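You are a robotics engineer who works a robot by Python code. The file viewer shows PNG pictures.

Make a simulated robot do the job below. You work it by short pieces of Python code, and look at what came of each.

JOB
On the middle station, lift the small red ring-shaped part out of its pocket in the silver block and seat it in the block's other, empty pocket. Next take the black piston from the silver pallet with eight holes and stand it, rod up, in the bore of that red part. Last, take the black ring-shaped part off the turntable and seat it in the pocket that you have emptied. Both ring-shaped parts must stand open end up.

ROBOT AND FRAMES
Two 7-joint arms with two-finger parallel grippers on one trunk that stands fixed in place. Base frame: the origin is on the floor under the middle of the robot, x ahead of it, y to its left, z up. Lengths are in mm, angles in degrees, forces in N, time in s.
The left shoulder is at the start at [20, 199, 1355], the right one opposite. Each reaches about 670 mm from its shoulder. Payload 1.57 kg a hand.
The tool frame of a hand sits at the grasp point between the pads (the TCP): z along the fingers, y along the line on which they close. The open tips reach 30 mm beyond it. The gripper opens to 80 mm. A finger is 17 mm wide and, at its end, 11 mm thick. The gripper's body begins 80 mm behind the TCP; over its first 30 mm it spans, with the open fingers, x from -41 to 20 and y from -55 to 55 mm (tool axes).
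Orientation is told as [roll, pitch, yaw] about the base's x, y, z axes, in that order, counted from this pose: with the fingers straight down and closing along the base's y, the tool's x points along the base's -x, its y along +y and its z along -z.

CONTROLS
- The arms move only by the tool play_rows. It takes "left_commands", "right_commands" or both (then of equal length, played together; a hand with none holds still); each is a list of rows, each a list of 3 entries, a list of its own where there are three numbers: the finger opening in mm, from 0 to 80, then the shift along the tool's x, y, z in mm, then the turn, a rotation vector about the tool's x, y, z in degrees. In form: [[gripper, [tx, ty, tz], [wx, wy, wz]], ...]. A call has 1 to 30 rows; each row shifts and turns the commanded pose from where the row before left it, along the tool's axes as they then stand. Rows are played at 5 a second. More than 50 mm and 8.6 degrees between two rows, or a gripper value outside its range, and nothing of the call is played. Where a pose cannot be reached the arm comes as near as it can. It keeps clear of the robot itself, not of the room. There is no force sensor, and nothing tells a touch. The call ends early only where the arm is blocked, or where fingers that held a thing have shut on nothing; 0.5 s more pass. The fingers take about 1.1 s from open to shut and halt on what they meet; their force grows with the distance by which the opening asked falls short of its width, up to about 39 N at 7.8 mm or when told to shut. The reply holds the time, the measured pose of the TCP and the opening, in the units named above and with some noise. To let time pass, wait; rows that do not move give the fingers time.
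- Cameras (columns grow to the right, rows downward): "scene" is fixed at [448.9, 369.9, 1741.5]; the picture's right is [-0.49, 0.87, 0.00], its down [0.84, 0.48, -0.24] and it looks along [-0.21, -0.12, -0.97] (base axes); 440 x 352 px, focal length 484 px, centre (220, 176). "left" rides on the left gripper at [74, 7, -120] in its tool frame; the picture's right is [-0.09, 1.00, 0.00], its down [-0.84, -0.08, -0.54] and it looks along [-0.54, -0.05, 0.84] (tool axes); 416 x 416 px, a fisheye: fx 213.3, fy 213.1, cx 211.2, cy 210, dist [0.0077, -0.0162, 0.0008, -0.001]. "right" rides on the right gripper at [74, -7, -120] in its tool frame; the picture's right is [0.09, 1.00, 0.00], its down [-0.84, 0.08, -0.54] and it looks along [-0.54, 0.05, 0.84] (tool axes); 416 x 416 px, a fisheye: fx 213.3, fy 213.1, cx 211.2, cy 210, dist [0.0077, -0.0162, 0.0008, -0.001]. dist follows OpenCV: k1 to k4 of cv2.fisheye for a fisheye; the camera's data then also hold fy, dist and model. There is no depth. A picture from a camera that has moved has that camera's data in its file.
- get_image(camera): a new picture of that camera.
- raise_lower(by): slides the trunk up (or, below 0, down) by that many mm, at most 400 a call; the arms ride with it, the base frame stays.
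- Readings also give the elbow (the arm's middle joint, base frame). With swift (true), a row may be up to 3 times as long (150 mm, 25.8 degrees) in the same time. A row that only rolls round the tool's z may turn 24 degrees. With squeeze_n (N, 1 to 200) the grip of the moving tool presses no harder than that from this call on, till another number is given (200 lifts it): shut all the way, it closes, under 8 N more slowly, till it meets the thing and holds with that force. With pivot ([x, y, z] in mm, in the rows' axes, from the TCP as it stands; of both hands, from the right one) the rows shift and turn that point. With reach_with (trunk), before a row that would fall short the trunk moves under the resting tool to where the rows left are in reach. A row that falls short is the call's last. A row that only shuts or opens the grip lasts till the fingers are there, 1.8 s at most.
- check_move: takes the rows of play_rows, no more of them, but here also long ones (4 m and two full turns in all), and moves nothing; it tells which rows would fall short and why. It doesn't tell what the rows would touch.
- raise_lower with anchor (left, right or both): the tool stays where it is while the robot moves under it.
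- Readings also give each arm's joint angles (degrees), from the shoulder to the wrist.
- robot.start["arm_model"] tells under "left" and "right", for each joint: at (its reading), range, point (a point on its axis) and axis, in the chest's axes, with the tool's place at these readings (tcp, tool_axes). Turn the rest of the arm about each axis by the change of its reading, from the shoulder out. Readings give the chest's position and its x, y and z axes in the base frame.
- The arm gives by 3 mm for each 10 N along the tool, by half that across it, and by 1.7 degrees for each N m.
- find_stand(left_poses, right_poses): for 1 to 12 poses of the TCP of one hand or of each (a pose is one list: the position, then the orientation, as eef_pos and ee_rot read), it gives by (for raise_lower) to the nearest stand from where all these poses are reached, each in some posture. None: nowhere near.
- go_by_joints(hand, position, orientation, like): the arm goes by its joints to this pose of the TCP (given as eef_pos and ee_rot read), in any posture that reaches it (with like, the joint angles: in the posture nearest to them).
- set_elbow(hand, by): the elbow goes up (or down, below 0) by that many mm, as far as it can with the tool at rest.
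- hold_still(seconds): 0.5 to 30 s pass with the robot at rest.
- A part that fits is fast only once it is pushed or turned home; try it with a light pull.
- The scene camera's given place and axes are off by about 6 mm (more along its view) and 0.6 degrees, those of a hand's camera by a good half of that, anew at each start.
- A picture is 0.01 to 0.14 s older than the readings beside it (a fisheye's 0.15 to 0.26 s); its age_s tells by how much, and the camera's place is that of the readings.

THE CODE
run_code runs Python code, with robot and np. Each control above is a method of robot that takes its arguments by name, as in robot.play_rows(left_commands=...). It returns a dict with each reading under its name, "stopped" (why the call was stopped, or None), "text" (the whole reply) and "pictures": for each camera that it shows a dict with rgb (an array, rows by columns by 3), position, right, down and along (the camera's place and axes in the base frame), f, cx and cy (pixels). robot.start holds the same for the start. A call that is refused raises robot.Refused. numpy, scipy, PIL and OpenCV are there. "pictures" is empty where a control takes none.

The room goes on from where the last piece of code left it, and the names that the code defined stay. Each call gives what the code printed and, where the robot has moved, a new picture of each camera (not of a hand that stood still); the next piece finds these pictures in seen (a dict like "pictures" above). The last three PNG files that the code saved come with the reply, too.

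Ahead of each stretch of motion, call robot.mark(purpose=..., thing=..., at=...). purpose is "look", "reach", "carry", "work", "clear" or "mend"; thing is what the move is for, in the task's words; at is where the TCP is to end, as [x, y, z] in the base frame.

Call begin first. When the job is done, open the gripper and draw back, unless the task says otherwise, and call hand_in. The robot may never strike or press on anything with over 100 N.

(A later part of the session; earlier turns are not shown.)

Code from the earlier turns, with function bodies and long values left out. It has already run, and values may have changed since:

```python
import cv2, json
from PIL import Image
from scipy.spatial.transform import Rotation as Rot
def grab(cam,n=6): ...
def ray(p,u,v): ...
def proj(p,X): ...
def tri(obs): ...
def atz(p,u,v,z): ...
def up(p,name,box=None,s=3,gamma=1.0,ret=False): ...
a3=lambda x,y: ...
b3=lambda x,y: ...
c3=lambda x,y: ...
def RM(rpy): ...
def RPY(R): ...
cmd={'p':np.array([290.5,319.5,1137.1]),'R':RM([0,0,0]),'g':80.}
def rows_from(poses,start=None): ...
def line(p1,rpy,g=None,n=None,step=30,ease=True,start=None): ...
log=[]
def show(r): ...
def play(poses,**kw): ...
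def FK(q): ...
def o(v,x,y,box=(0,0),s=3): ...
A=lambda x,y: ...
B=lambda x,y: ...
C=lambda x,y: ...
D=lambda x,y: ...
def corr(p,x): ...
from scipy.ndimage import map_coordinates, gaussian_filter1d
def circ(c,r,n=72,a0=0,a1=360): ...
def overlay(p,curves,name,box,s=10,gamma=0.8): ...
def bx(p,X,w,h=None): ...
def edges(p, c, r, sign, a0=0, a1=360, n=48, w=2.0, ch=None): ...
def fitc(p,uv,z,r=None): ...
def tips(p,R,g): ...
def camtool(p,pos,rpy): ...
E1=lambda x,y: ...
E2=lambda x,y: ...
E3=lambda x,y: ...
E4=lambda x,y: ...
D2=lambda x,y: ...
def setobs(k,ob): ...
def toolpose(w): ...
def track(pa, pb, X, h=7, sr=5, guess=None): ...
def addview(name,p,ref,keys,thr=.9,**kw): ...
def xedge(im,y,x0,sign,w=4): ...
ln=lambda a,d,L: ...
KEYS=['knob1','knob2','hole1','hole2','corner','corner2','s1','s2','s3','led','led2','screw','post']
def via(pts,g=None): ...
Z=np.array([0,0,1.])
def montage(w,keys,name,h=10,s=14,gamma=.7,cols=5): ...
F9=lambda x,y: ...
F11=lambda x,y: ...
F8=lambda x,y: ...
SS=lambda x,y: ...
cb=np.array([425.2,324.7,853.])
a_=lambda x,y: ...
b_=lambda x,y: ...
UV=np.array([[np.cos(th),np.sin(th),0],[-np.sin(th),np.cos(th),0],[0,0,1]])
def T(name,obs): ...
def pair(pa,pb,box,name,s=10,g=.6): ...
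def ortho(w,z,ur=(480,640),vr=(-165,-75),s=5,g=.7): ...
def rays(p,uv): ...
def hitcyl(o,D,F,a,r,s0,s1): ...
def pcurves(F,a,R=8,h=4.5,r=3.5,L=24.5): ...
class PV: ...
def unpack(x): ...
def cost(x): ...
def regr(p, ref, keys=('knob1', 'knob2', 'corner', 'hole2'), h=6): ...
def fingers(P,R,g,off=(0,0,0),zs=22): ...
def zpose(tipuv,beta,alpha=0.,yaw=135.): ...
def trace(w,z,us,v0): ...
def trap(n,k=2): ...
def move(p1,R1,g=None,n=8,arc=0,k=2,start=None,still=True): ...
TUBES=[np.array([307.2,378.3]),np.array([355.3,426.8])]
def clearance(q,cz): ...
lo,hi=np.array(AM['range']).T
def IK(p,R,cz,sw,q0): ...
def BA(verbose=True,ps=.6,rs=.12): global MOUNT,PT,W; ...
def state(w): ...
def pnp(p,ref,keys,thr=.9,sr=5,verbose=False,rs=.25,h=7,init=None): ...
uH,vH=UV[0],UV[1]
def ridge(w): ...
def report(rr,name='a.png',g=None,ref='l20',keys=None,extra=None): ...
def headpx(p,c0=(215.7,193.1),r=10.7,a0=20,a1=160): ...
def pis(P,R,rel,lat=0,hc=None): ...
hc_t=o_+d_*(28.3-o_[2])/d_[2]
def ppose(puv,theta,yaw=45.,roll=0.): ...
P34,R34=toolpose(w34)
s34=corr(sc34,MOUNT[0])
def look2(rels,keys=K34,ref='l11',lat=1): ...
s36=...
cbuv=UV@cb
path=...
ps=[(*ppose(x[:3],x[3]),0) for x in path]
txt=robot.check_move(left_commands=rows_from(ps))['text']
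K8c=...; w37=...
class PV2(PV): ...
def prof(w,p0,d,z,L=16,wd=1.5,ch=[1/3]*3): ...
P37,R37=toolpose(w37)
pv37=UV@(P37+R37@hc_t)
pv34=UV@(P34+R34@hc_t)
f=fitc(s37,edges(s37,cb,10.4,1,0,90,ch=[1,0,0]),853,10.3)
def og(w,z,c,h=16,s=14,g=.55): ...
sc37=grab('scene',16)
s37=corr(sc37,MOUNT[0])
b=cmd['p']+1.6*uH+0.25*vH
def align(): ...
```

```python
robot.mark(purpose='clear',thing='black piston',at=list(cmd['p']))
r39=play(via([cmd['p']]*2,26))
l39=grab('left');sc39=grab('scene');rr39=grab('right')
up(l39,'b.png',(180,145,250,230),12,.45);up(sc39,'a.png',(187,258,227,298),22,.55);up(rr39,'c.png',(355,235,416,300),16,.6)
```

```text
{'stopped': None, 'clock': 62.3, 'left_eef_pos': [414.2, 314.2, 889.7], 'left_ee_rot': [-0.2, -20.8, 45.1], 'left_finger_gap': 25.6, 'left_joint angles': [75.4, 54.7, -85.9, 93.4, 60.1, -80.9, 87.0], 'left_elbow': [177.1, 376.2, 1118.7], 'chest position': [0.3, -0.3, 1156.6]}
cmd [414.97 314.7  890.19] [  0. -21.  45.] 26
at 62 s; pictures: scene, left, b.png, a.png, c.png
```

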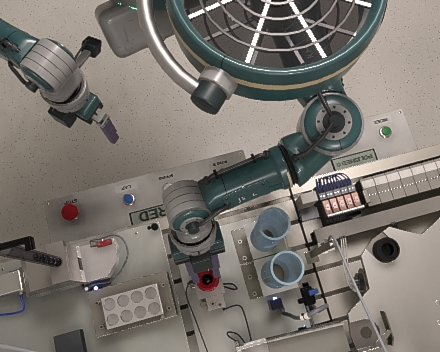

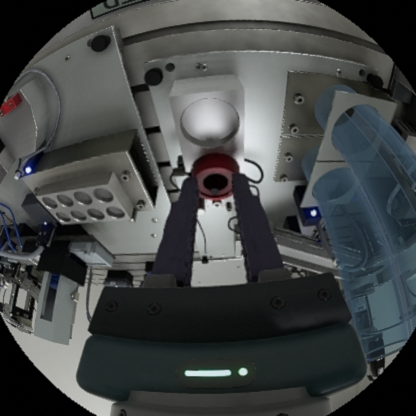

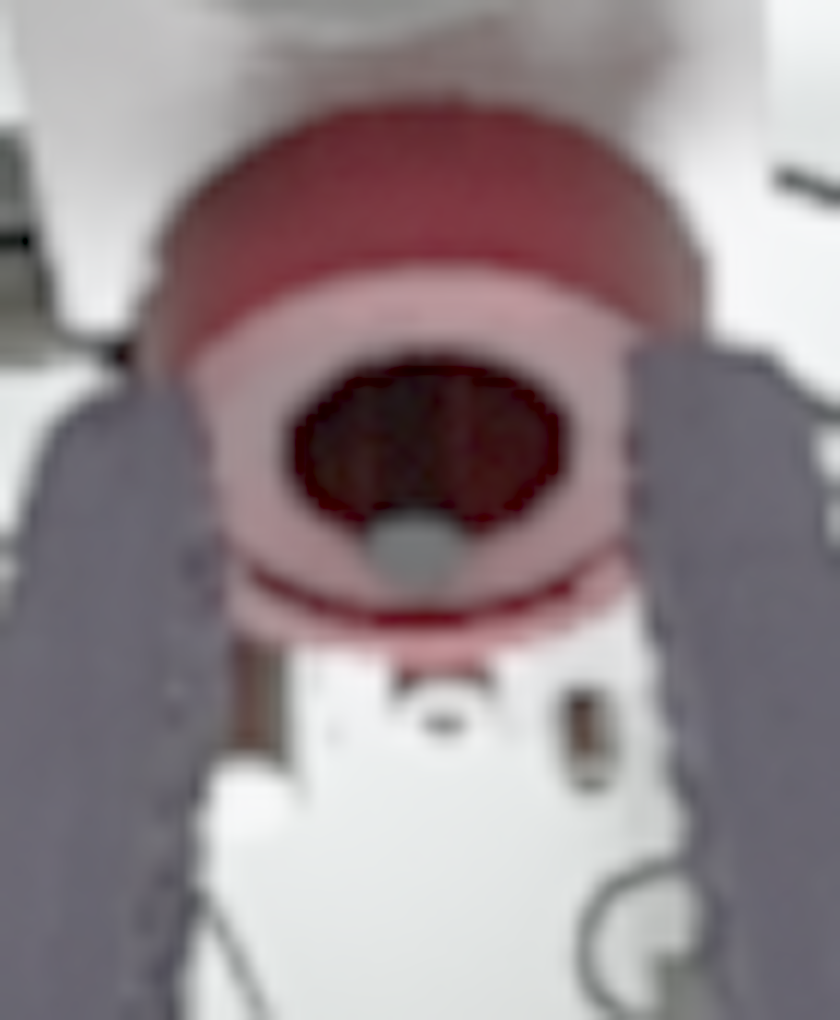

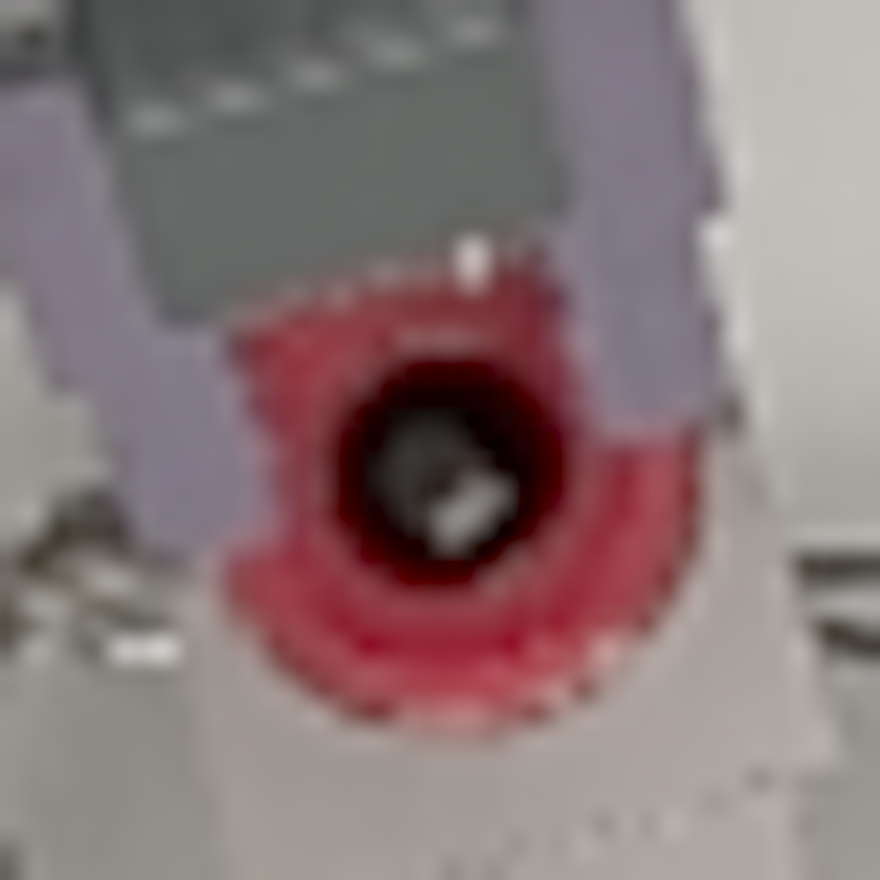

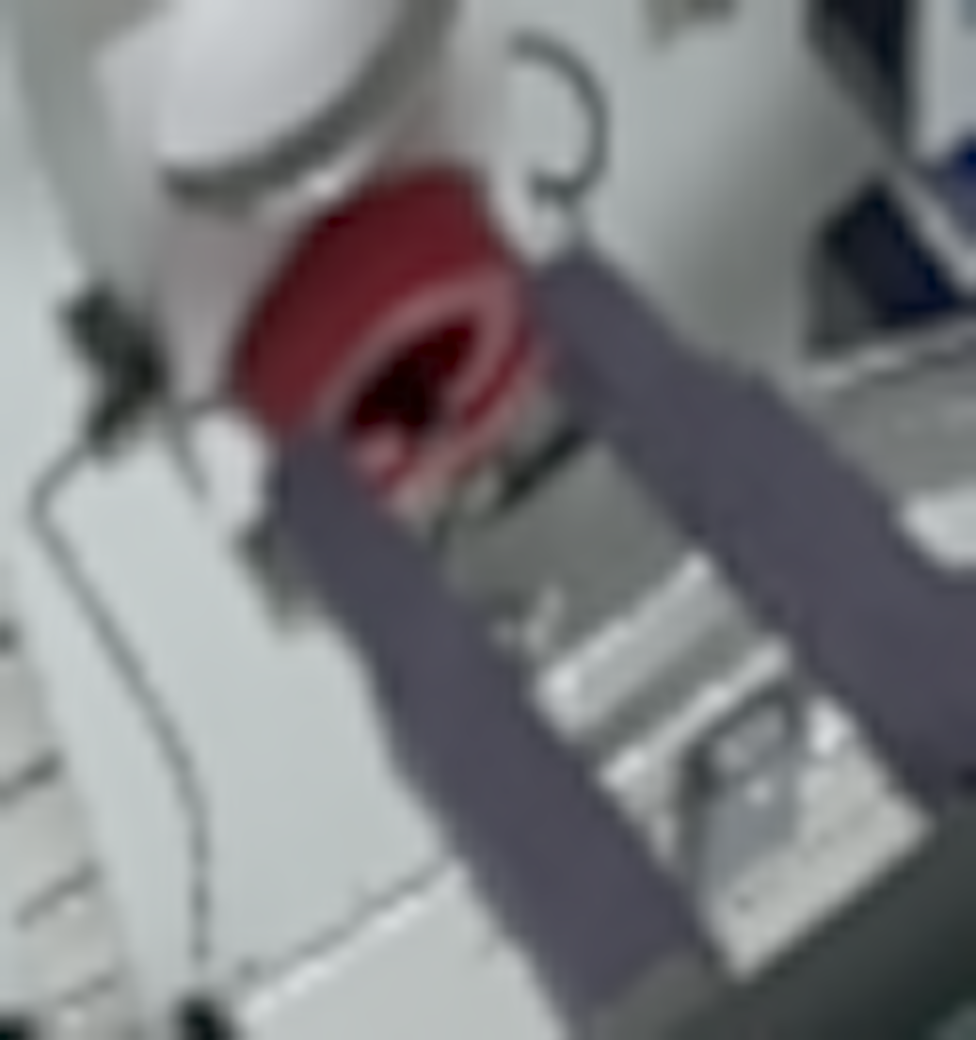

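```python
sc=grab('scene',6); lf=grab('left',4)
up(sc,'sc.png',None,3,0.8); up(lf,'lf.png',None,2.5,0.8)
print(proj(W['sc'],PT['black']))
```

```text
[[387.79024756 249.33713534]]
at 62 s; pictures: sc.png, lf.png
```

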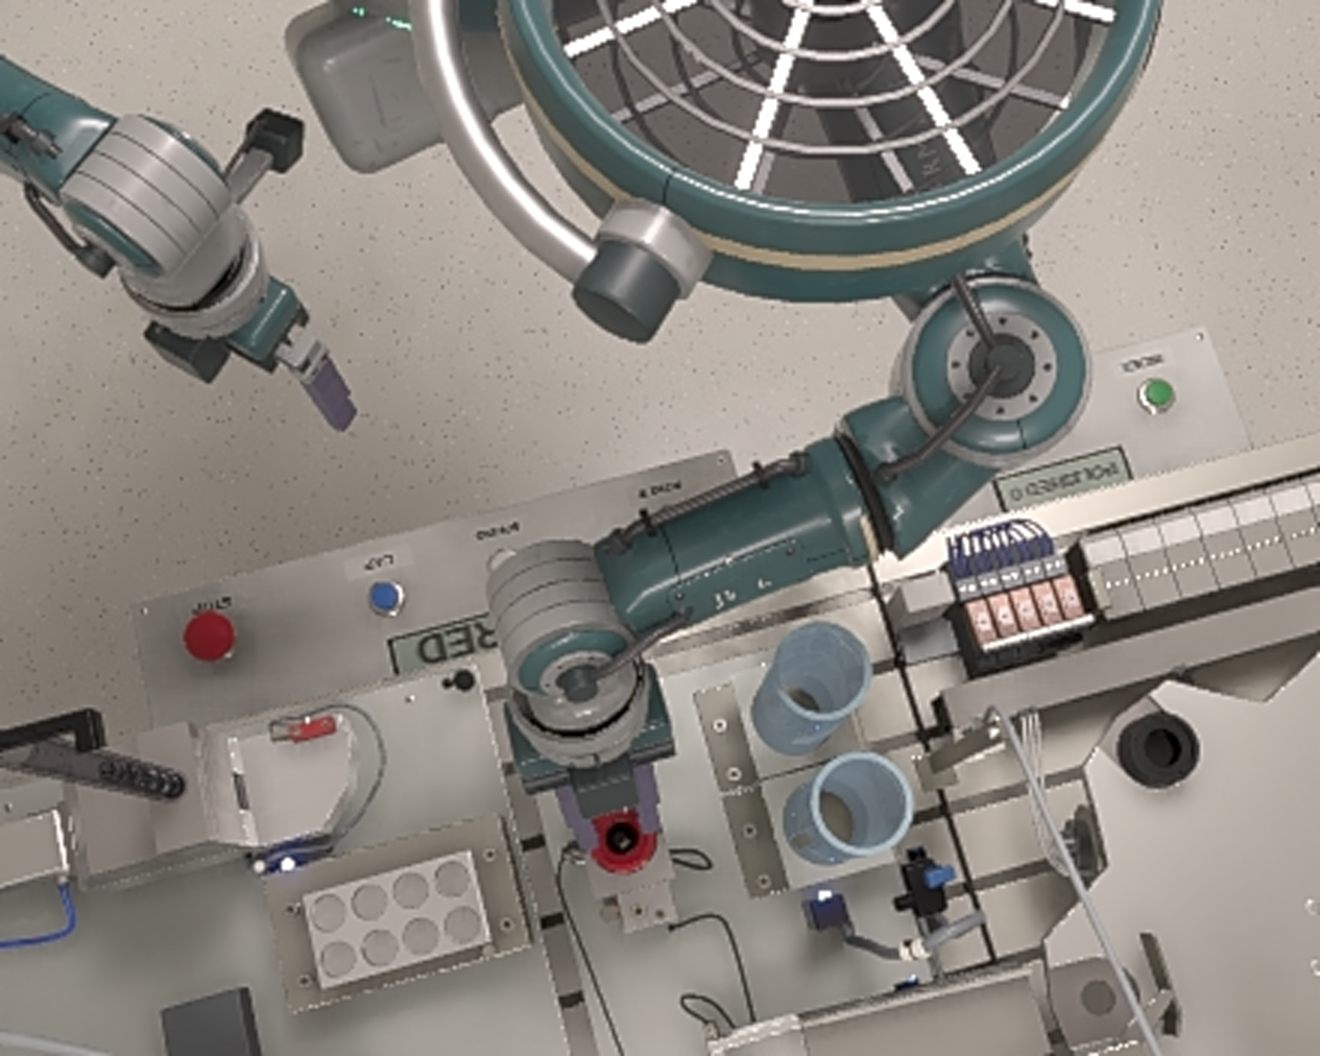

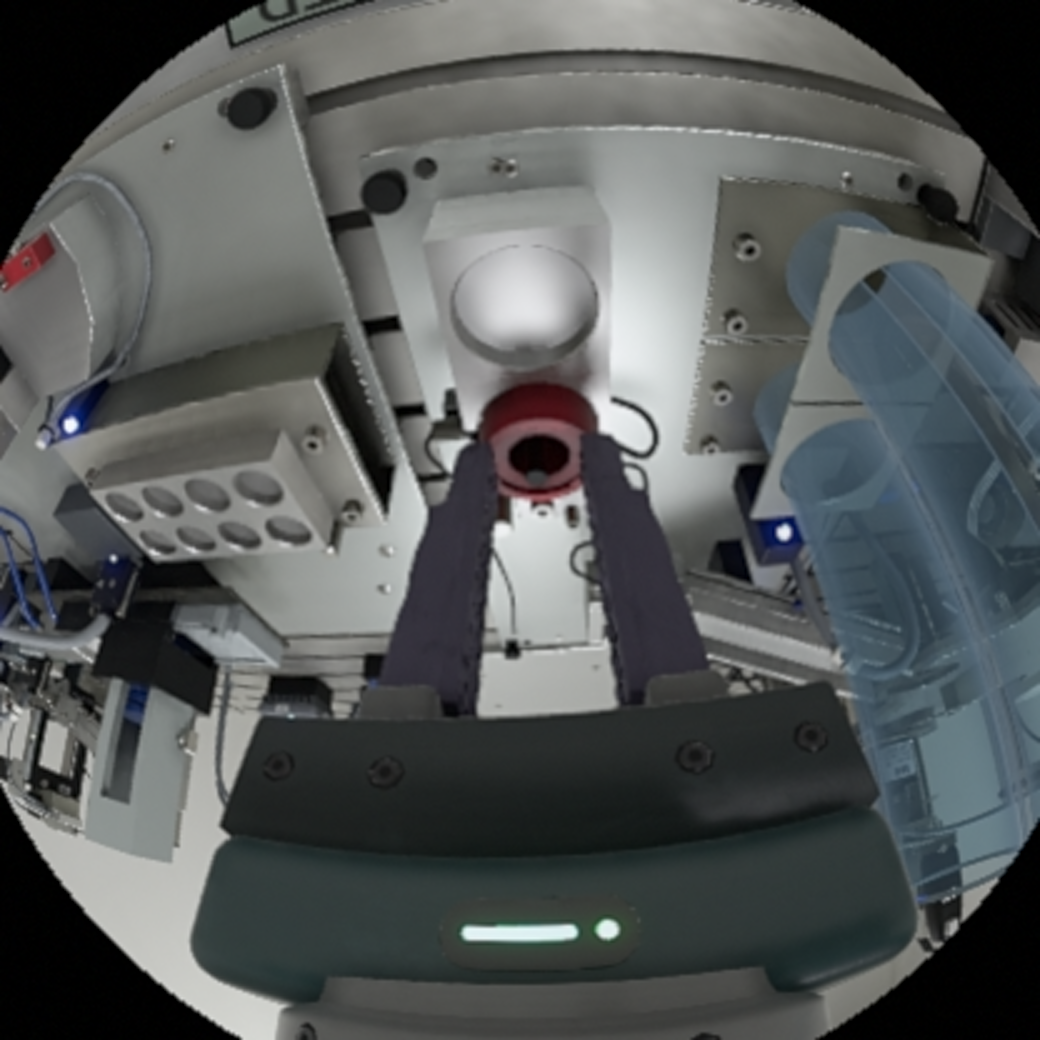

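```python
for c,r in log[:9]:
    print(c['p'].round(0),RPY(c['R']).round(0),c['g'],r.get('chest position'),r.get('left_joint angles'))
print(lo,hi)
q=np.array(log[-1][1]['left_joint angles']);cz=log[-1][1]['chest position'][2]
print(q,cz,clearance(q,cz))
up(W['l0'],'l0.png',None,2.5,0.8);up(W['l1'],'l1.png',None,2.5,0.8);up(sc,'sc.png',(290,190,440,352),7,0.8)
print(toolpose(W['l0'])[0],toolpose(W['l1'])[0],toolpose(W['l2'])[0])
```

```text
[380. 284. 940.] [  0. -20.  40.] 62 [0.3, 0.0, 1353.5] [59.2, 53.8, -51.7, 109.9, 56.1, -105.7, 82.0]
[385. 286. 876.] [  0. -20.  40.] 62 [0.0, 0.4, 1145.5] [50.3, 52.5, -54.9, 105.2, 48.2, -95.0, 81.6]
[385. 286. 873.] [  0. -20.  40.] 0 [0.4, 0.2, 1145.4] [49.9, 52.4, -55.0, 105.0, 47.8, -94.4, 81.6]
[385. 286. 877.] [  0. -20.  40.] 55 [0.0, 0.4, 1145.5] [50.3, 52.6, -54.6, 105.3, 48.3, -95.0, 81.4]
[385. 286. 877.] [  0. -20.  40.] 0 [0.0, 0.4, 1145.4] [50.3, 52.7, -54.6, 105.3, 48.3, -95.0, 81.4]
[420. 319. 891.] [  0. -20.  40.] 0 [0.0, 0.4, 1145.5] [55.1, 50.9, -52.9, 92.1, 49.8, -92.4, 70.4]
[420. 320. 876.] [  0. -20.  40.] 0 [0.0, 0.4, 1145.5] [53.4, 50.5, -53.4, 91.0, 48.6, -90.2, 70.5]
[420. 320. 876.] [  0. -20.  40.] 49 [0.0, 0.4, 1145.5] [53.4, 50.5, -53.4, 91.1, 48.6, -90.1, 70.5]
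[490. 245. 916.] [  0. -20.  40.] 26 [0.0, 0.4, 1145.5] [68.9, 26.5, -56.6, 64.9, 43.4, -94.7, 67.0]
[ -66.  -23. -147.    2. -164. -115. -172.] [170. 147. 147. 144. 164. 115. 172.]
[ 75.4  54.7 -85.9  93.4  60.1 -80.9  87. ] 1156.6 {'fore': np.float64(95.9), 'hand': np.float64(95.8), 'ext': np.float64(353.9), 'swivel': np.float64(-0.3), 'W': array([ 361.,  262., 1086.])}
[ 290.38774128  319.27258665 1137.36945581] [ 379.92121509  284.7571345  1150.99808915] [380.33589338 284.78190993 939.67921983]
at 62 s; pictures: l0.png, l1.png, sc.png
```

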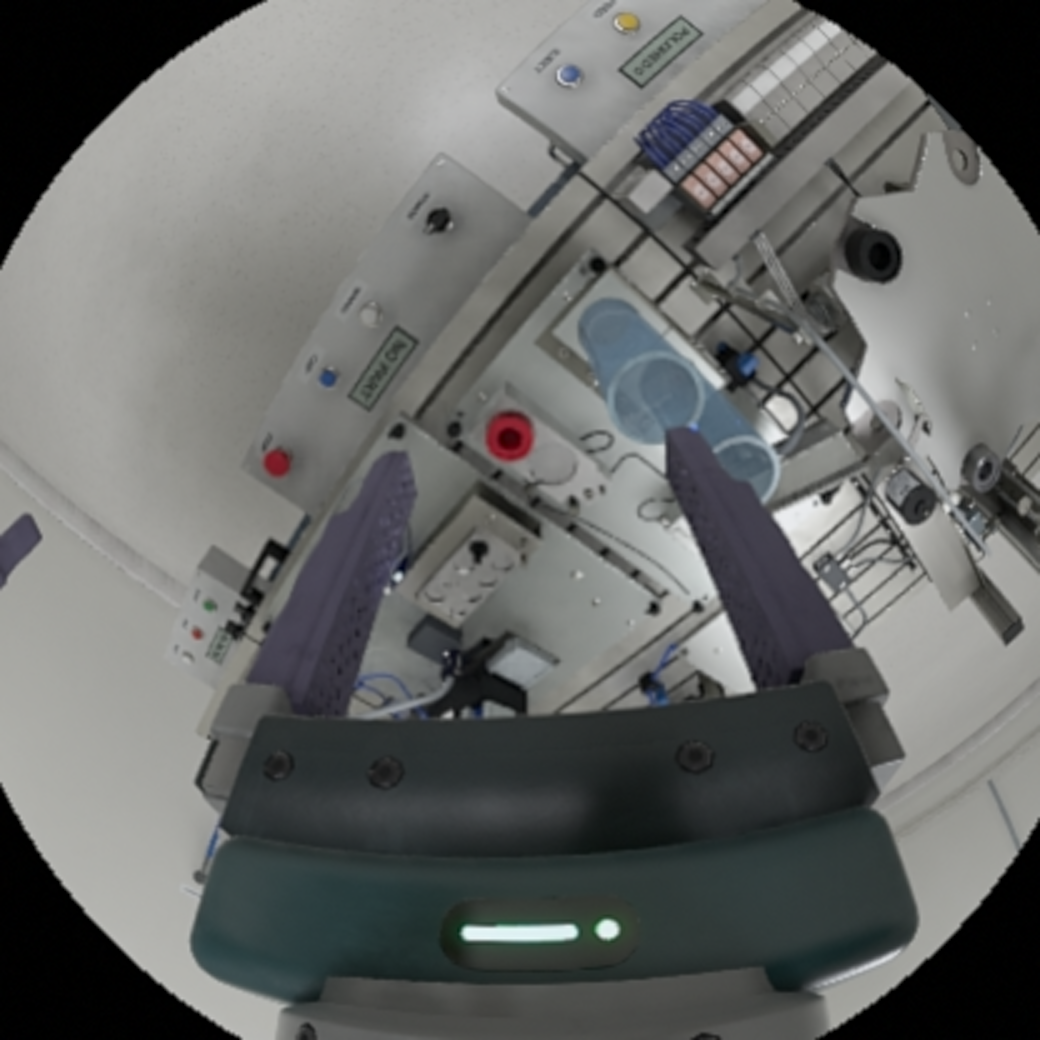

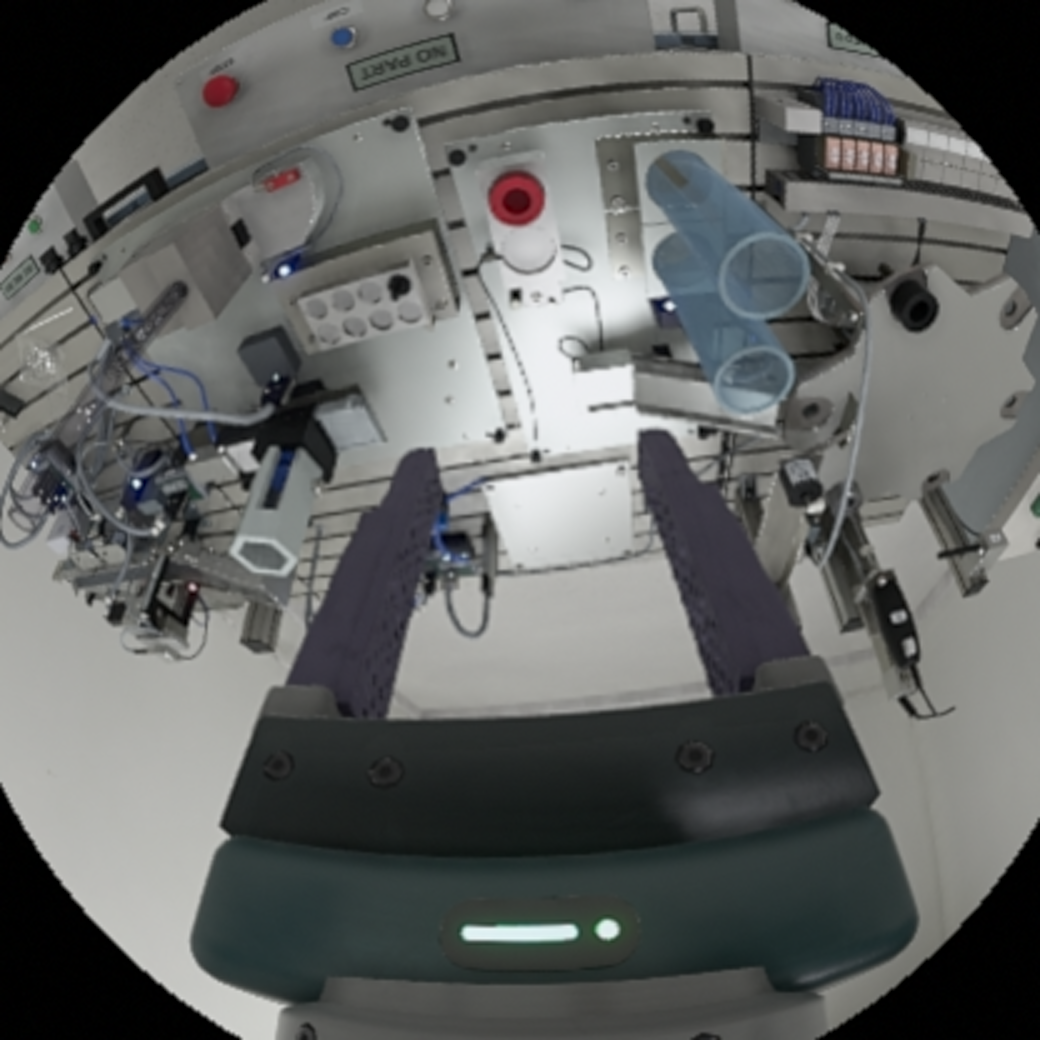

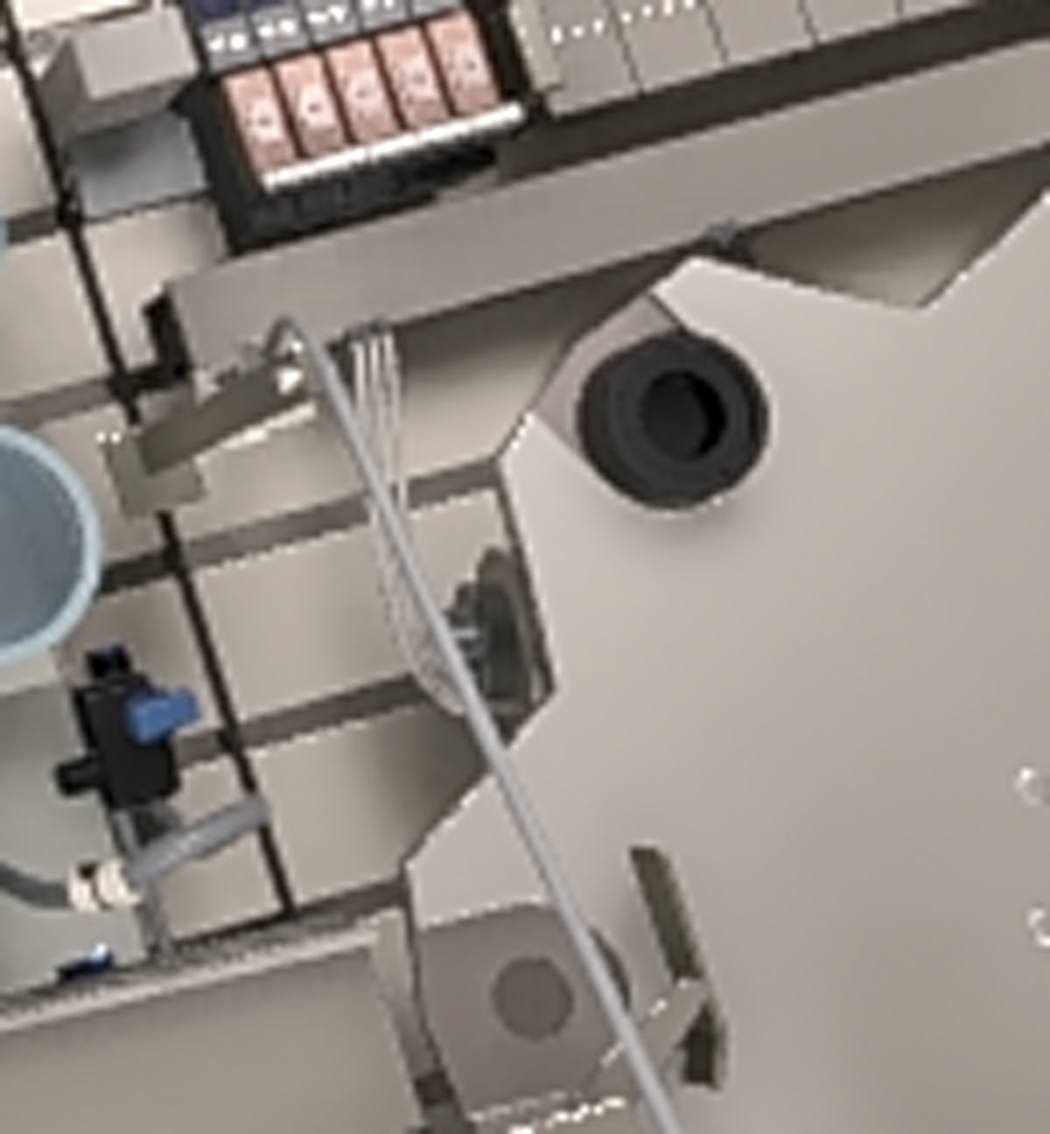

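```python
from scipy.interpolate import splprep,splev
pl=np.array([(812,262),(835,275),(858,292),(866,330),(864,400),(855,470),(838,530),(820,565)])/2.5
tck,_=splprep(pl.T,s=0,k=2);pp=np.array(splev(np.linspace(0,1,400),tck)).T
for s_ in [(286,322),(315,355),(380,490),(470,700),(560,900),(660,1120)]:
    u,v=np.array(s_)/7+[290,190]
    best=min(((np.linalg.norm(pp-proj(W['l1'],atz(W['sc'],u,v,z)),axis=1).min(),z) for z in range(900,1200,2)))
    print(atz(W['sc'],u,v,best[1]).round(0),round(best[0],2))
for cz_ in (1250,1300,1340):
  for nm,p in [('over',(300,400,1075)),('black hi',(225,557,1060)),('black',(228.6,561.5,945)),('p1 hi',(385,286,1070)),('p1',(385,286,877))]:
    for rpy in ([0,-21,45],):
        o=[]
        for sw in (0,-20,20):
            qq,c=IK(np.array(p,float),RM(rpy),cz_,sw,q);cl=clearance(qq,cz_)
            o.append((sw,qq.round(0).tolist(),round(c,2),float(cl['fore']),float(cl['ext'])))
        print(cz_,nm,*o,sep='\n    ')
```

```text
[275. 466. 980.] 0.06
[277. 475. 976.] 0.1
[300. 498. 992.] 0.15
[ 333.  531. 1008.] 0.2
[ 361.  563. 1016.] 0.06
[ 389.  598. 1016.] 0.1
1250
    over
    (0, [11.0, 92.0, -7.0, 121.0, 74.0, -87.0, 76.0], np.float64(0.0), 265.6, 271.6)
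    (-20, [154.0, 93.0, -147.0, 122.0, 71.0, -91.0, 74.0], np.float64(29.78), 266.0, 269.5)
    (20, [-0.0, 109.0, -7.0, 121.0, 82.0, -69.0, 80.0], np.float64(0.0), 265.6, 271.6)
1250
    black hi
    (0, [88.0, 110.0, -87.0, 98.0, 79.0, -73.0, 35.0], np.float64(0.0), 294.1, 340.7)
    (-20, [128.0, 113.0, -111.0, 98.0, 67.0, -88.0, 30.0], np.float64(0.0), 294.1, 340.7)
    (20, [50.0, 114.0, -66.0, 98.0, 91.0, -58.0, 36.0], np.float64(0.0), 294.1, 340.7)
1250
    black
    (0, [127.0, 112.0, -137.0, 90.0, 65.0, -60.0, 34.0], np.float64(0.0), 207.5, 363.0)
    (-20, [147.0, 122.0, -140.0, 90.0, 55.0, -73.0, 26.0], np.float64(0.0), 207.5, 363.0)
    (20, [89.0, 103.0, -116.0, 90.0, 75.0, -47.0, 40.0], np.float64(0.0), 207.5, 363.0)
1250
    p1 hi
    (0, [93.0, 57.0, -91.0, 108.0, 72.0, -93.0, 94.0], np.float64(0.0), 258.0, 314.1)
    (-20, [67.0, 53.0, -56.0, 108.0, 59.0, -109.0, 87.0], np.float64(0.0), 207.4, 314.1)
    (20, [119.0, 52.0, -125.0, 108.0, 82.0, -77.0, 98.0], np.float64(0.0), 282.7, 314.1)
1250
    p1
    (0, [57.0, 49.0, -85.0, 91.0, 45.0, -72.0, 97.0], np.float64(0.0), 115.2, 360.2)
    (-20, [38.0, 44.0, -57.0, 91.0, 34.0, -82.0, 86.0], np.float64(0.0), 106.1, 360.2)
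    (20, [77.0, 46.0, -115.0, 91.0, 55.0, -61.0, 108.0], np.float64(0.0), 127.4, 360.2)
1300
    over
    (0, [140.0, 91.0, -147.0, 121.0, 65.0, -80.0, 79.0], np.float64(1.62), 265.8, 271.9)
    (-20, [-1.0, 70.0, 7.0, 121.0, 55.0, -98.0, 69.0], np.float64(0.0), 261.2, 272.3)
    (20, [-11.0, 103.0, -5.0, 121.0, 71.0, -66.0, 85.0], np.float64(0.0), 265.6, 272.3)
1300
    black hi
    (0, [104.0, 111.0, -109.0, 97.0, 72.0, -68.0, 36.0], np.float64(0.0), 294.1, 343.4)
    (-20, [136.0, 117.0, -124.0, 97.0, 61.0, -82.0, 29.0], np.float64(0.0), 294.1, 343.4)
    (20, [61.0, 109.0, -82.0, 97.0, 83.0, -53.0, 39.0], np.float64(0.0), 294.1, 343.4)
1300
    black
    (0, [116.0, 103.0, -147.0, 85.0, 70.0, -41.0, 41.0], np.float64(79.69), 212.7, 375.3)
    (-20, [156.0, 129.0, -147.0, 83.0, 47.0, -69.0, 20.0], np.float64(8.13), 209.5, 379.6)
    (20, [111.0, 99.0, -147.0, 83.0, 74.0, -37.0, 43.0], np.float64(7.58), 208.7, 379.4)
1300
    p1 hi
    (0, [83.0, 57.0, -89.0, 107.0, 64.0, -89.0, 96.0], np.float64(0.0), 268.6, 315.5)
    (-20, [57.0, 52.0, -55.0, 107.0, 52.0, -103.0, 87.0], np.float64(0.0), 228.1, 315.5)
    (20, [109.0, 53.0, -123.0, 107.0, 74.0, -73.0, 102.0], np.float64(0.0), 284.6, 315.5)
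1300
    p1
    (0, [51.0, 43.0, -85.0, 80.0, 41.0, -65.0, 97.0], np.float64(0.0), 124.8, 387.2)
    (-20, [35.0, 39.0, -59.0, 80.0, 30.0, -72.0, 85.0], np.float64(0.0), 119.6, 387.2)
    (20, [67.0, 41.0, -112.0, 80.0, 51.0, -55.0, 107.0], np.float64(0.0), 132.3, 387.2)
1340
    over
    (0, [-1.0, 82.0, -11.0, 119.0, 57.0, -79.0, 79.0], np.float64(0.0), 265.6, 279.4)
    (-20, [-5.0, 66.0, 4.0, 119.0, 48.0, -93.0, 68.0], np.float64(0.0), 264.5, 279.4)
    (20, [128.0, 86.0, -147.0, 119.0, 61.0, -69.0, 85.0], np.float64(6.78), 265.1, 280.1)
1340
    black hi
    (0, [117.0, 112.0, -125.0, 95.0, 67.0, -63.0, 36.0], np.float64(0.0), 294.1, 350.8)
    (-20, [142.0, 121.0, -134.0, 95.0, 57.0, -77.0, 28.0], np.float64(0.0), 294.1, 350.8)
    (20, [76.0, 106.0, -100.0, 95.0, 77.0, -49.0, 41.0], np.float64(0.0), 294.1, 350.8)
1340
    black
    (0, [-26.0, 63.0, 10.0, 74.0, 59.0, -48.0, 30.0], np.float64(0.0), 207.5, 399.3)
    (-20, [-20.0, 52.0, 22.0, 74.0, 49.0, -58.0, 21.0], np.float64(0.0), 207.5, 399.3)
    (20, [-28.0, 75.0, -4.0, 74.0, 69.0, -37.0, 38.0], np.float64(0.0), 207.5, 399.3)
1340
    p1 hi
    (0, [75.0, 56.0, -88.0, 105.0, 58.0, -85.0, 97.0], np.float64(0.0), 275.2, 322.3)
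    (-20, [50.0, 51.0, -55.0, 105.0, 46.0, -98.0, 87.0], np.float64(0.0), 244.3, 322.3)
    (20, [100.0, 52.0, -121.0, 105.0, 68.0, -70.0, 105.0], np.float64(0.0), 284.8, 322.3)
1340
    p1
    (0, [47.0, 37.0, -85.0, 67.0, 39.0, -57.0, 95.0], np.float64(0.0), 131.6, 411.9)
    (-20, [34.0, 34.0, -61.0, 67.0, 28.0, -64.0, 84.0], np.float64(0.0), 129.0, 411.9)
    (20, [60.0, 36.0, -110.0, 67.0, 49.0, -49.0, 105.0], np.float64(0.0), 135.8, 411.9)
at 62 s; pictures: none, as the robot has not moved
```

```python
robot.mark(purpose='clear',thing='black piston',at=[415,315,1000])
r=robot.raise_lower(by=110);cmd['p'][2]+=110;show(r);log.append((dict(cmd),r))
def bez(P,n,k=3):
    P=np.array(P,float);t=np.linspace(0,1,400)[:,None]
    from scipy.special import comb
    m=len(P)-1;B=sum(comb(m,i)*t**i*(1-t)**(m-i)*P[i] for i in range(m+1))
    L=np.r_[0,np.cumsum(np.linalg.norm(np.diff(B,axis=0),axis=1))]
    s=np.array(trap(n,k));return np.c_[[np.interp(s*L[-1],L,B[:,j]) for j in range(3)]].T,s
def curve(P,R1,g,n,k=3):
    pts,s=bez([cmd['p']]+list(P),n,k);Q0=cmd['R'];w=Rot.from_matrix(Q0.T@R1).as_rotvec()
    o=[(p,Q0@Rot.from_rotvec(w*t).as_matrix(),g) for p,t in zip(pts,s)];return o+o[-1:]
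CAB=np.array([[275,466,980],[277,475,976],[300,498,992],[333,531,1008],[361,563,1016],[389,598,1016]],float)
CAB=np.concatenate([np.linspace(a,b,10) for a,b in zip(CAB[:-1],CAB[1:])])
def fclear(poses):
    o=[]
    for p,R,g in poses:
        F=fingers(p,R,g,zs=60)
        dt=min(np.hypot(np.maximum(0,np.linalg.norm(F[:,:2]-t,axis=1)-25),np.maximum(0,F[:,2]-1009)).min() for t in TUBES)
        dc=np.linalg.norm(F[:,None]-CAB[None],axis=2).min();o.append((round(dt),round(dc)))
    return o
ps=curve([(410,320,1100),(330,420,1095),(226,552,1110),(226,556,1000)],RM([0,-20,50]),62,14)
print([p[0].round(0).tolist() for p in ps]);print(fclear(ps))
print(robot.check_move(left_commands=rows_from(ps))['text'])
```

```text
{'stopped': None, 'clock': 64.2, 'left_eef_pos': [414.8, 314.8, 999.2], 'left_ee_rot': [-0.2, -20.8, 45.1], 'left_finger_gap': 25.6, 'left_joint angles': [76.9, 54.5, -88.2, 93.0, 60.9, -79.7, 87.4], 'left_elbow': [175.6, 379.5, 1231.5], 'chest position': [-0.8, 0.1, 1266.8]}
[[414.0, 315.0, 1009.0], [411.0, 319.0, 1026.0], [402.0, 330.0, 1048.0], [384.0, 353.0, 1069.0], [363.0, 380.0, 1080.0], [341.0, 407.0, 1086.0], [319.0, 435.0, 1088.0], [297.0, 463.0, 1087.0], [275.0, 491.0, 1081.0], [255.0, 517.0, 1069.0], [237.0, 540.0, 1049.0], [229.0, 552.0, 1026.0], [226.0, 555.0, 1009.0], [226.0, 556.0, 1000.0], [226.0, 556.0, 1000.0]]
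[(56, 163), (51, 159), (40, 149), (35, 130), (40, 108), (47, 89), (48, 74), (47, 69), (55, 63), (76, 49), (98, 44), (111, 48), (115, 51), (115, 51), (115, 51)]
every row is in reach
at 64 s; pictures: scene, right, left
```

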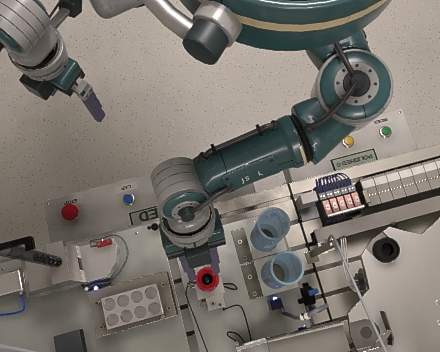

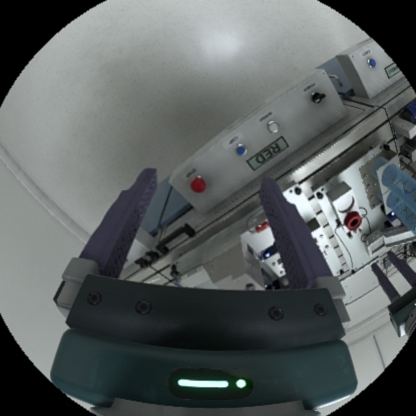

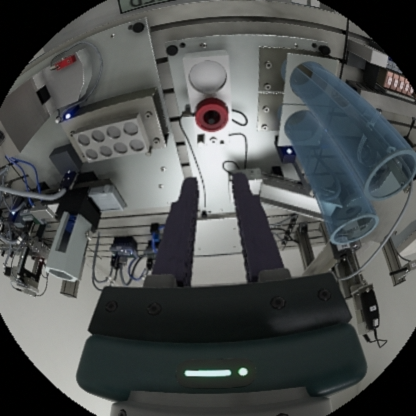

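```python
l21=grab('left',6);sc21=grab('scene',6)
a=up(l21,None,(180,50,245,150),8,0.6,True);b=up(sc21,None,(185,250,230,300),16,0.6,True)
Image.fromarray(np.hstack([a,b])).save('a.png')
robot.mark(purpose='reach',thing='black ring-shaped part',at=[229,561,945])
ps=curve([(410,320,1105),(330,420,1095),(226,552,1112),(228,559,990)],RM([0,-20,50]),62,15)
print(fclear(ps))
r=play(ps)
l22=grab('left',6);up(l22,'lf.png',None,2.5,0.7)
```

```text
[(56, 163), (52, 160), (43, 152), (37, 135), (40, 115), (47, 97), (49, 80), (48, 71), (49, 70), (62, 55), (82, 43), (102, 42), (112, 49), (115, 51), (116, 52), (116, 52)]
{'stopped': None, 'clock': 67.8, 'left_eef_pos': [226.9, 558.6, 990.3], 'left_ee_rot': [-0.3, -19.9, 50.3], 'left_finger_gap': 61.6, 'left_joint angles': [77.6, 104.6, -100.2, 93.4, 76.8, -52.6, 45.9], 'left_elbow': [-17.0, 436.0, 1270.6], 'chest position': [-0.8, 0.1, 1266.3]}
cmd [228. 559. 990.] [  0. -20.  50.] 62
at 68 s; pictures: scene, left, a.png, lf.png
```

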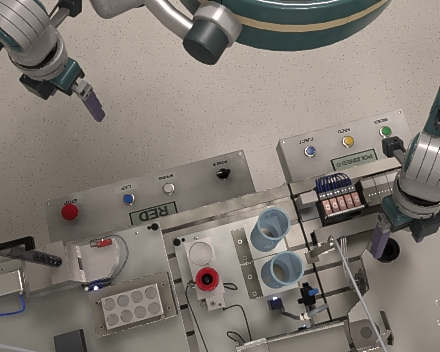

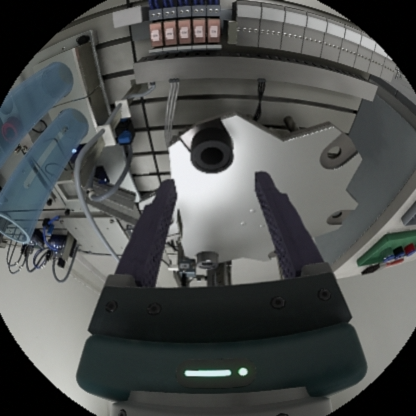

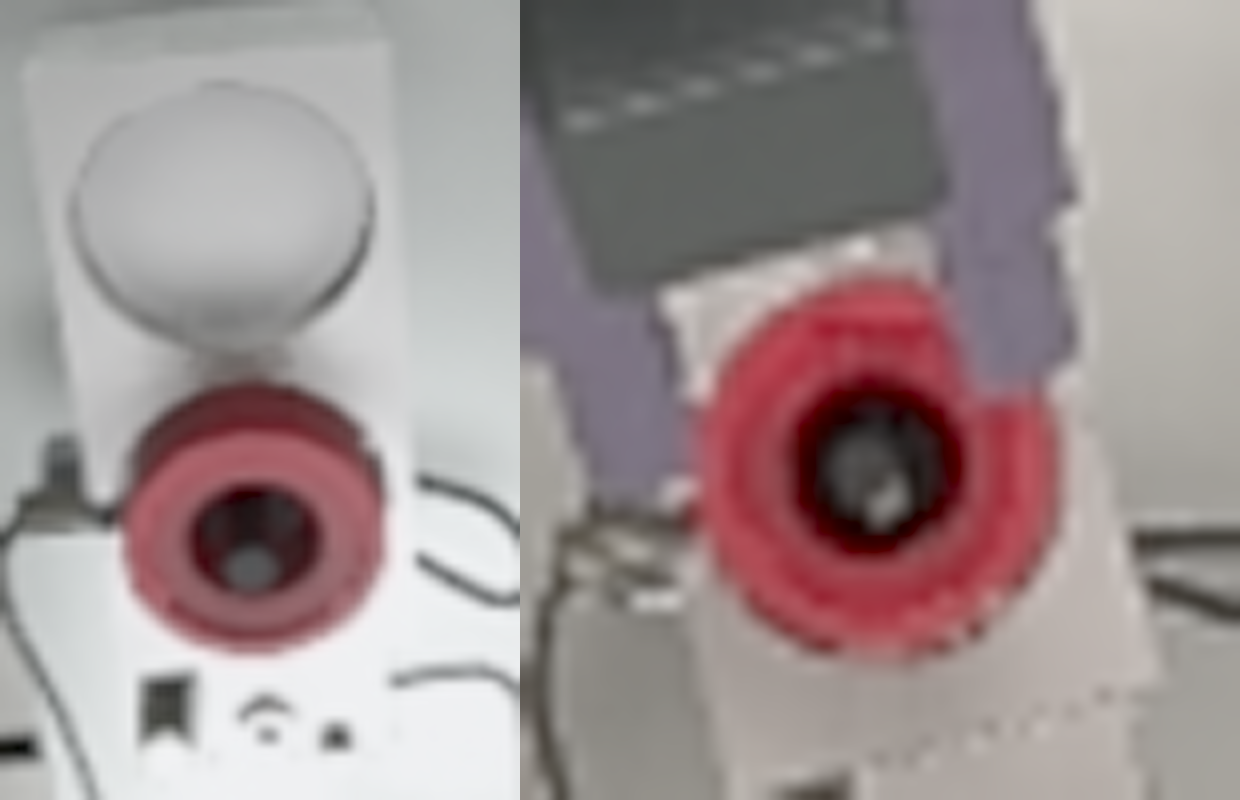

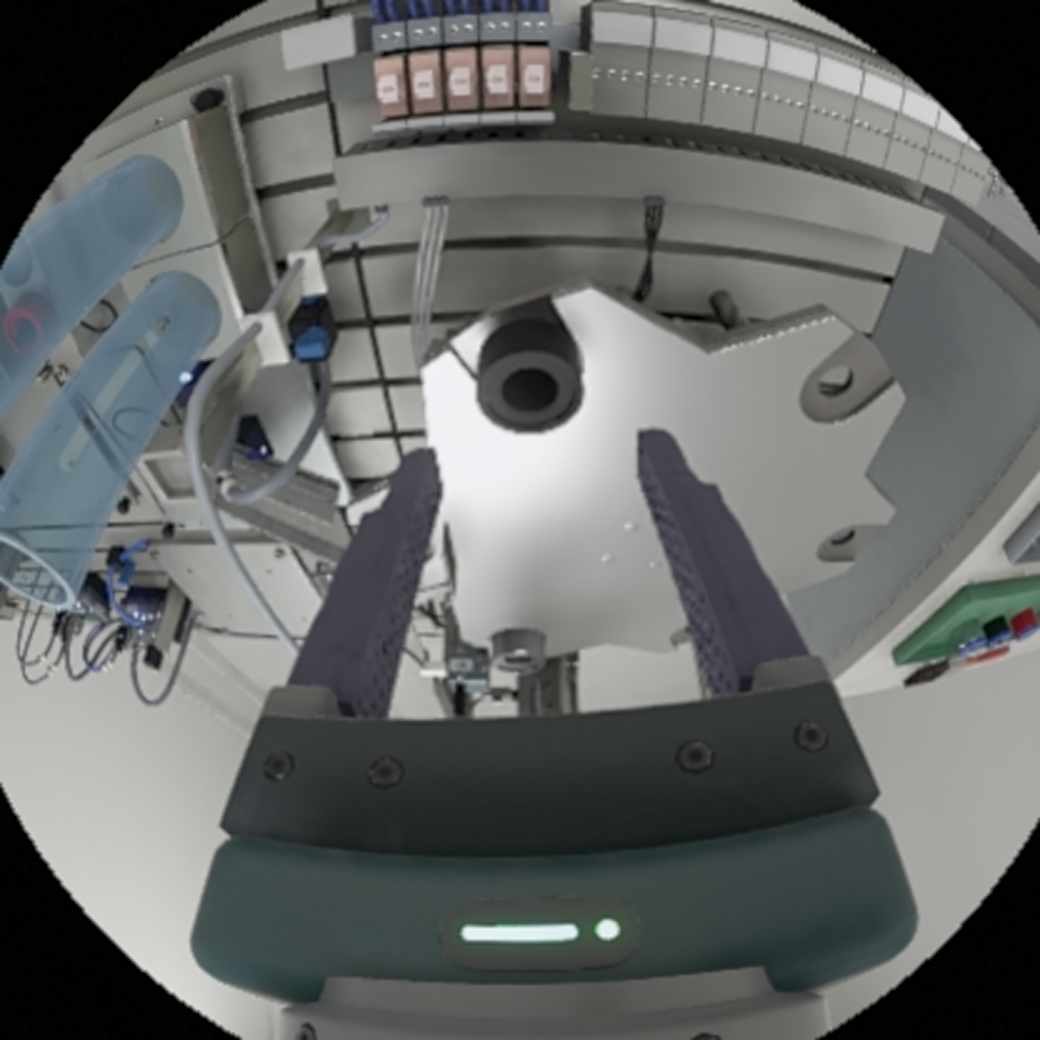

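```python
l22=grab('left',12)
w=corr(l22,MOUNT[1]);W['l22']=w
P,R=toolpose(w);print(P.round(2),RPY(R).round(2))
c0=atz(w,530/2.5,390/2.5,922.4);print(c0)
uvb=edges(w,c0,10.3,+1);
for z in (918,920,922,924,926): print(z,fitc(w,uvb,z))
uvo=edges(w,c0+[0,0,2.5],20,+1,a0=-30,a1=130)
for z in (920,922,924,926,928): print('outer',z,fitc(w,uvo,z),fitc(w,uvo,z,20))
# red ring reference
wr=pnp(l21,'l3',KEYS)
uvr=edges(wr,np.r_[425.2,324.7,853],10.3,+1,ch=(1,0,0));print('red',fitc(wr,uvr,853))
uvr=edges(wr,np.r_[425.2,324.7,856],20,+1,a0=-30,a1=120,ch=(0,1,0));print('red outer',fitc(wr,uvr,856))
box=(170,105,255,185)
a=overlay(w,[circ(c0,10.3),circ(c0+[0,0,2.5],20),circ(c0+[0,0,-20],20),circ(c0+[0,0,-22.5],20)],None,box,10,0.5)
Image.fromarray(np.hstack([a,up(w,None,box,10,0.5,True)])).save('a.png')
up(w,'b.png',(300,110,380,190),10,0.7)
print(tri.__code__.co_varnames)
```

```text
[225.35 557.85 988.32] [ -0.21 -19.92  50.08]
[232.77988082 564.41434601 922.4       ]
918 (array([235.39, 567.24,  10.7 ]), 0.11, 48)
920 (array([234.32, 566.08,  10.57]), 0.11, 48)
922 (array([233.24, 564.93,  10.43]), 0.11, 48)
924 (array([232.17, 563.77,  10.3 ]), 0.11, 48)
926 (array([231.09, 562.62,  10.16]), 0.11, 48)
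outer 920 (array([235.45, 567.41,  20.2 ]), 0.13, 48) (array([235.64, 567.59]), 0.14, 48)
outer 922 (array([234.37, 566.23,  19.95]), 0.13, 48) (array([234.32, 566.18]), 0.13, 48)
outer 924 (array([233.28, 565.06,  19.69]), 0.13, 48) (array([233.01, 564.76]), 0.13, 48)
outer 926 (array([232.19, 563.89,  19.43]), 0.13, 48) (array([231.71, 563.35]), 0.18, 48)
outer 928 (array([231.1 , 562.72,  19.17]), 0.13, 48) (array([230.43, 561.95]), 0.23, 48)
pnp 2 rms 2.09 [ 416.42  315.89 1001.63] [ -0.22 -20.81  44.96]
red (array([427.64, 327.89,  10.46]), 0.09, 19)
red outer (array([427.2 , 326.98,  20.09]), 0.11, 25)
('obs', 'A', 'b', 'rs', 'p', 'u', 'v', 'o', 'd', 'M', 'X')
at 68 s; pictures: a.png, b.png
```

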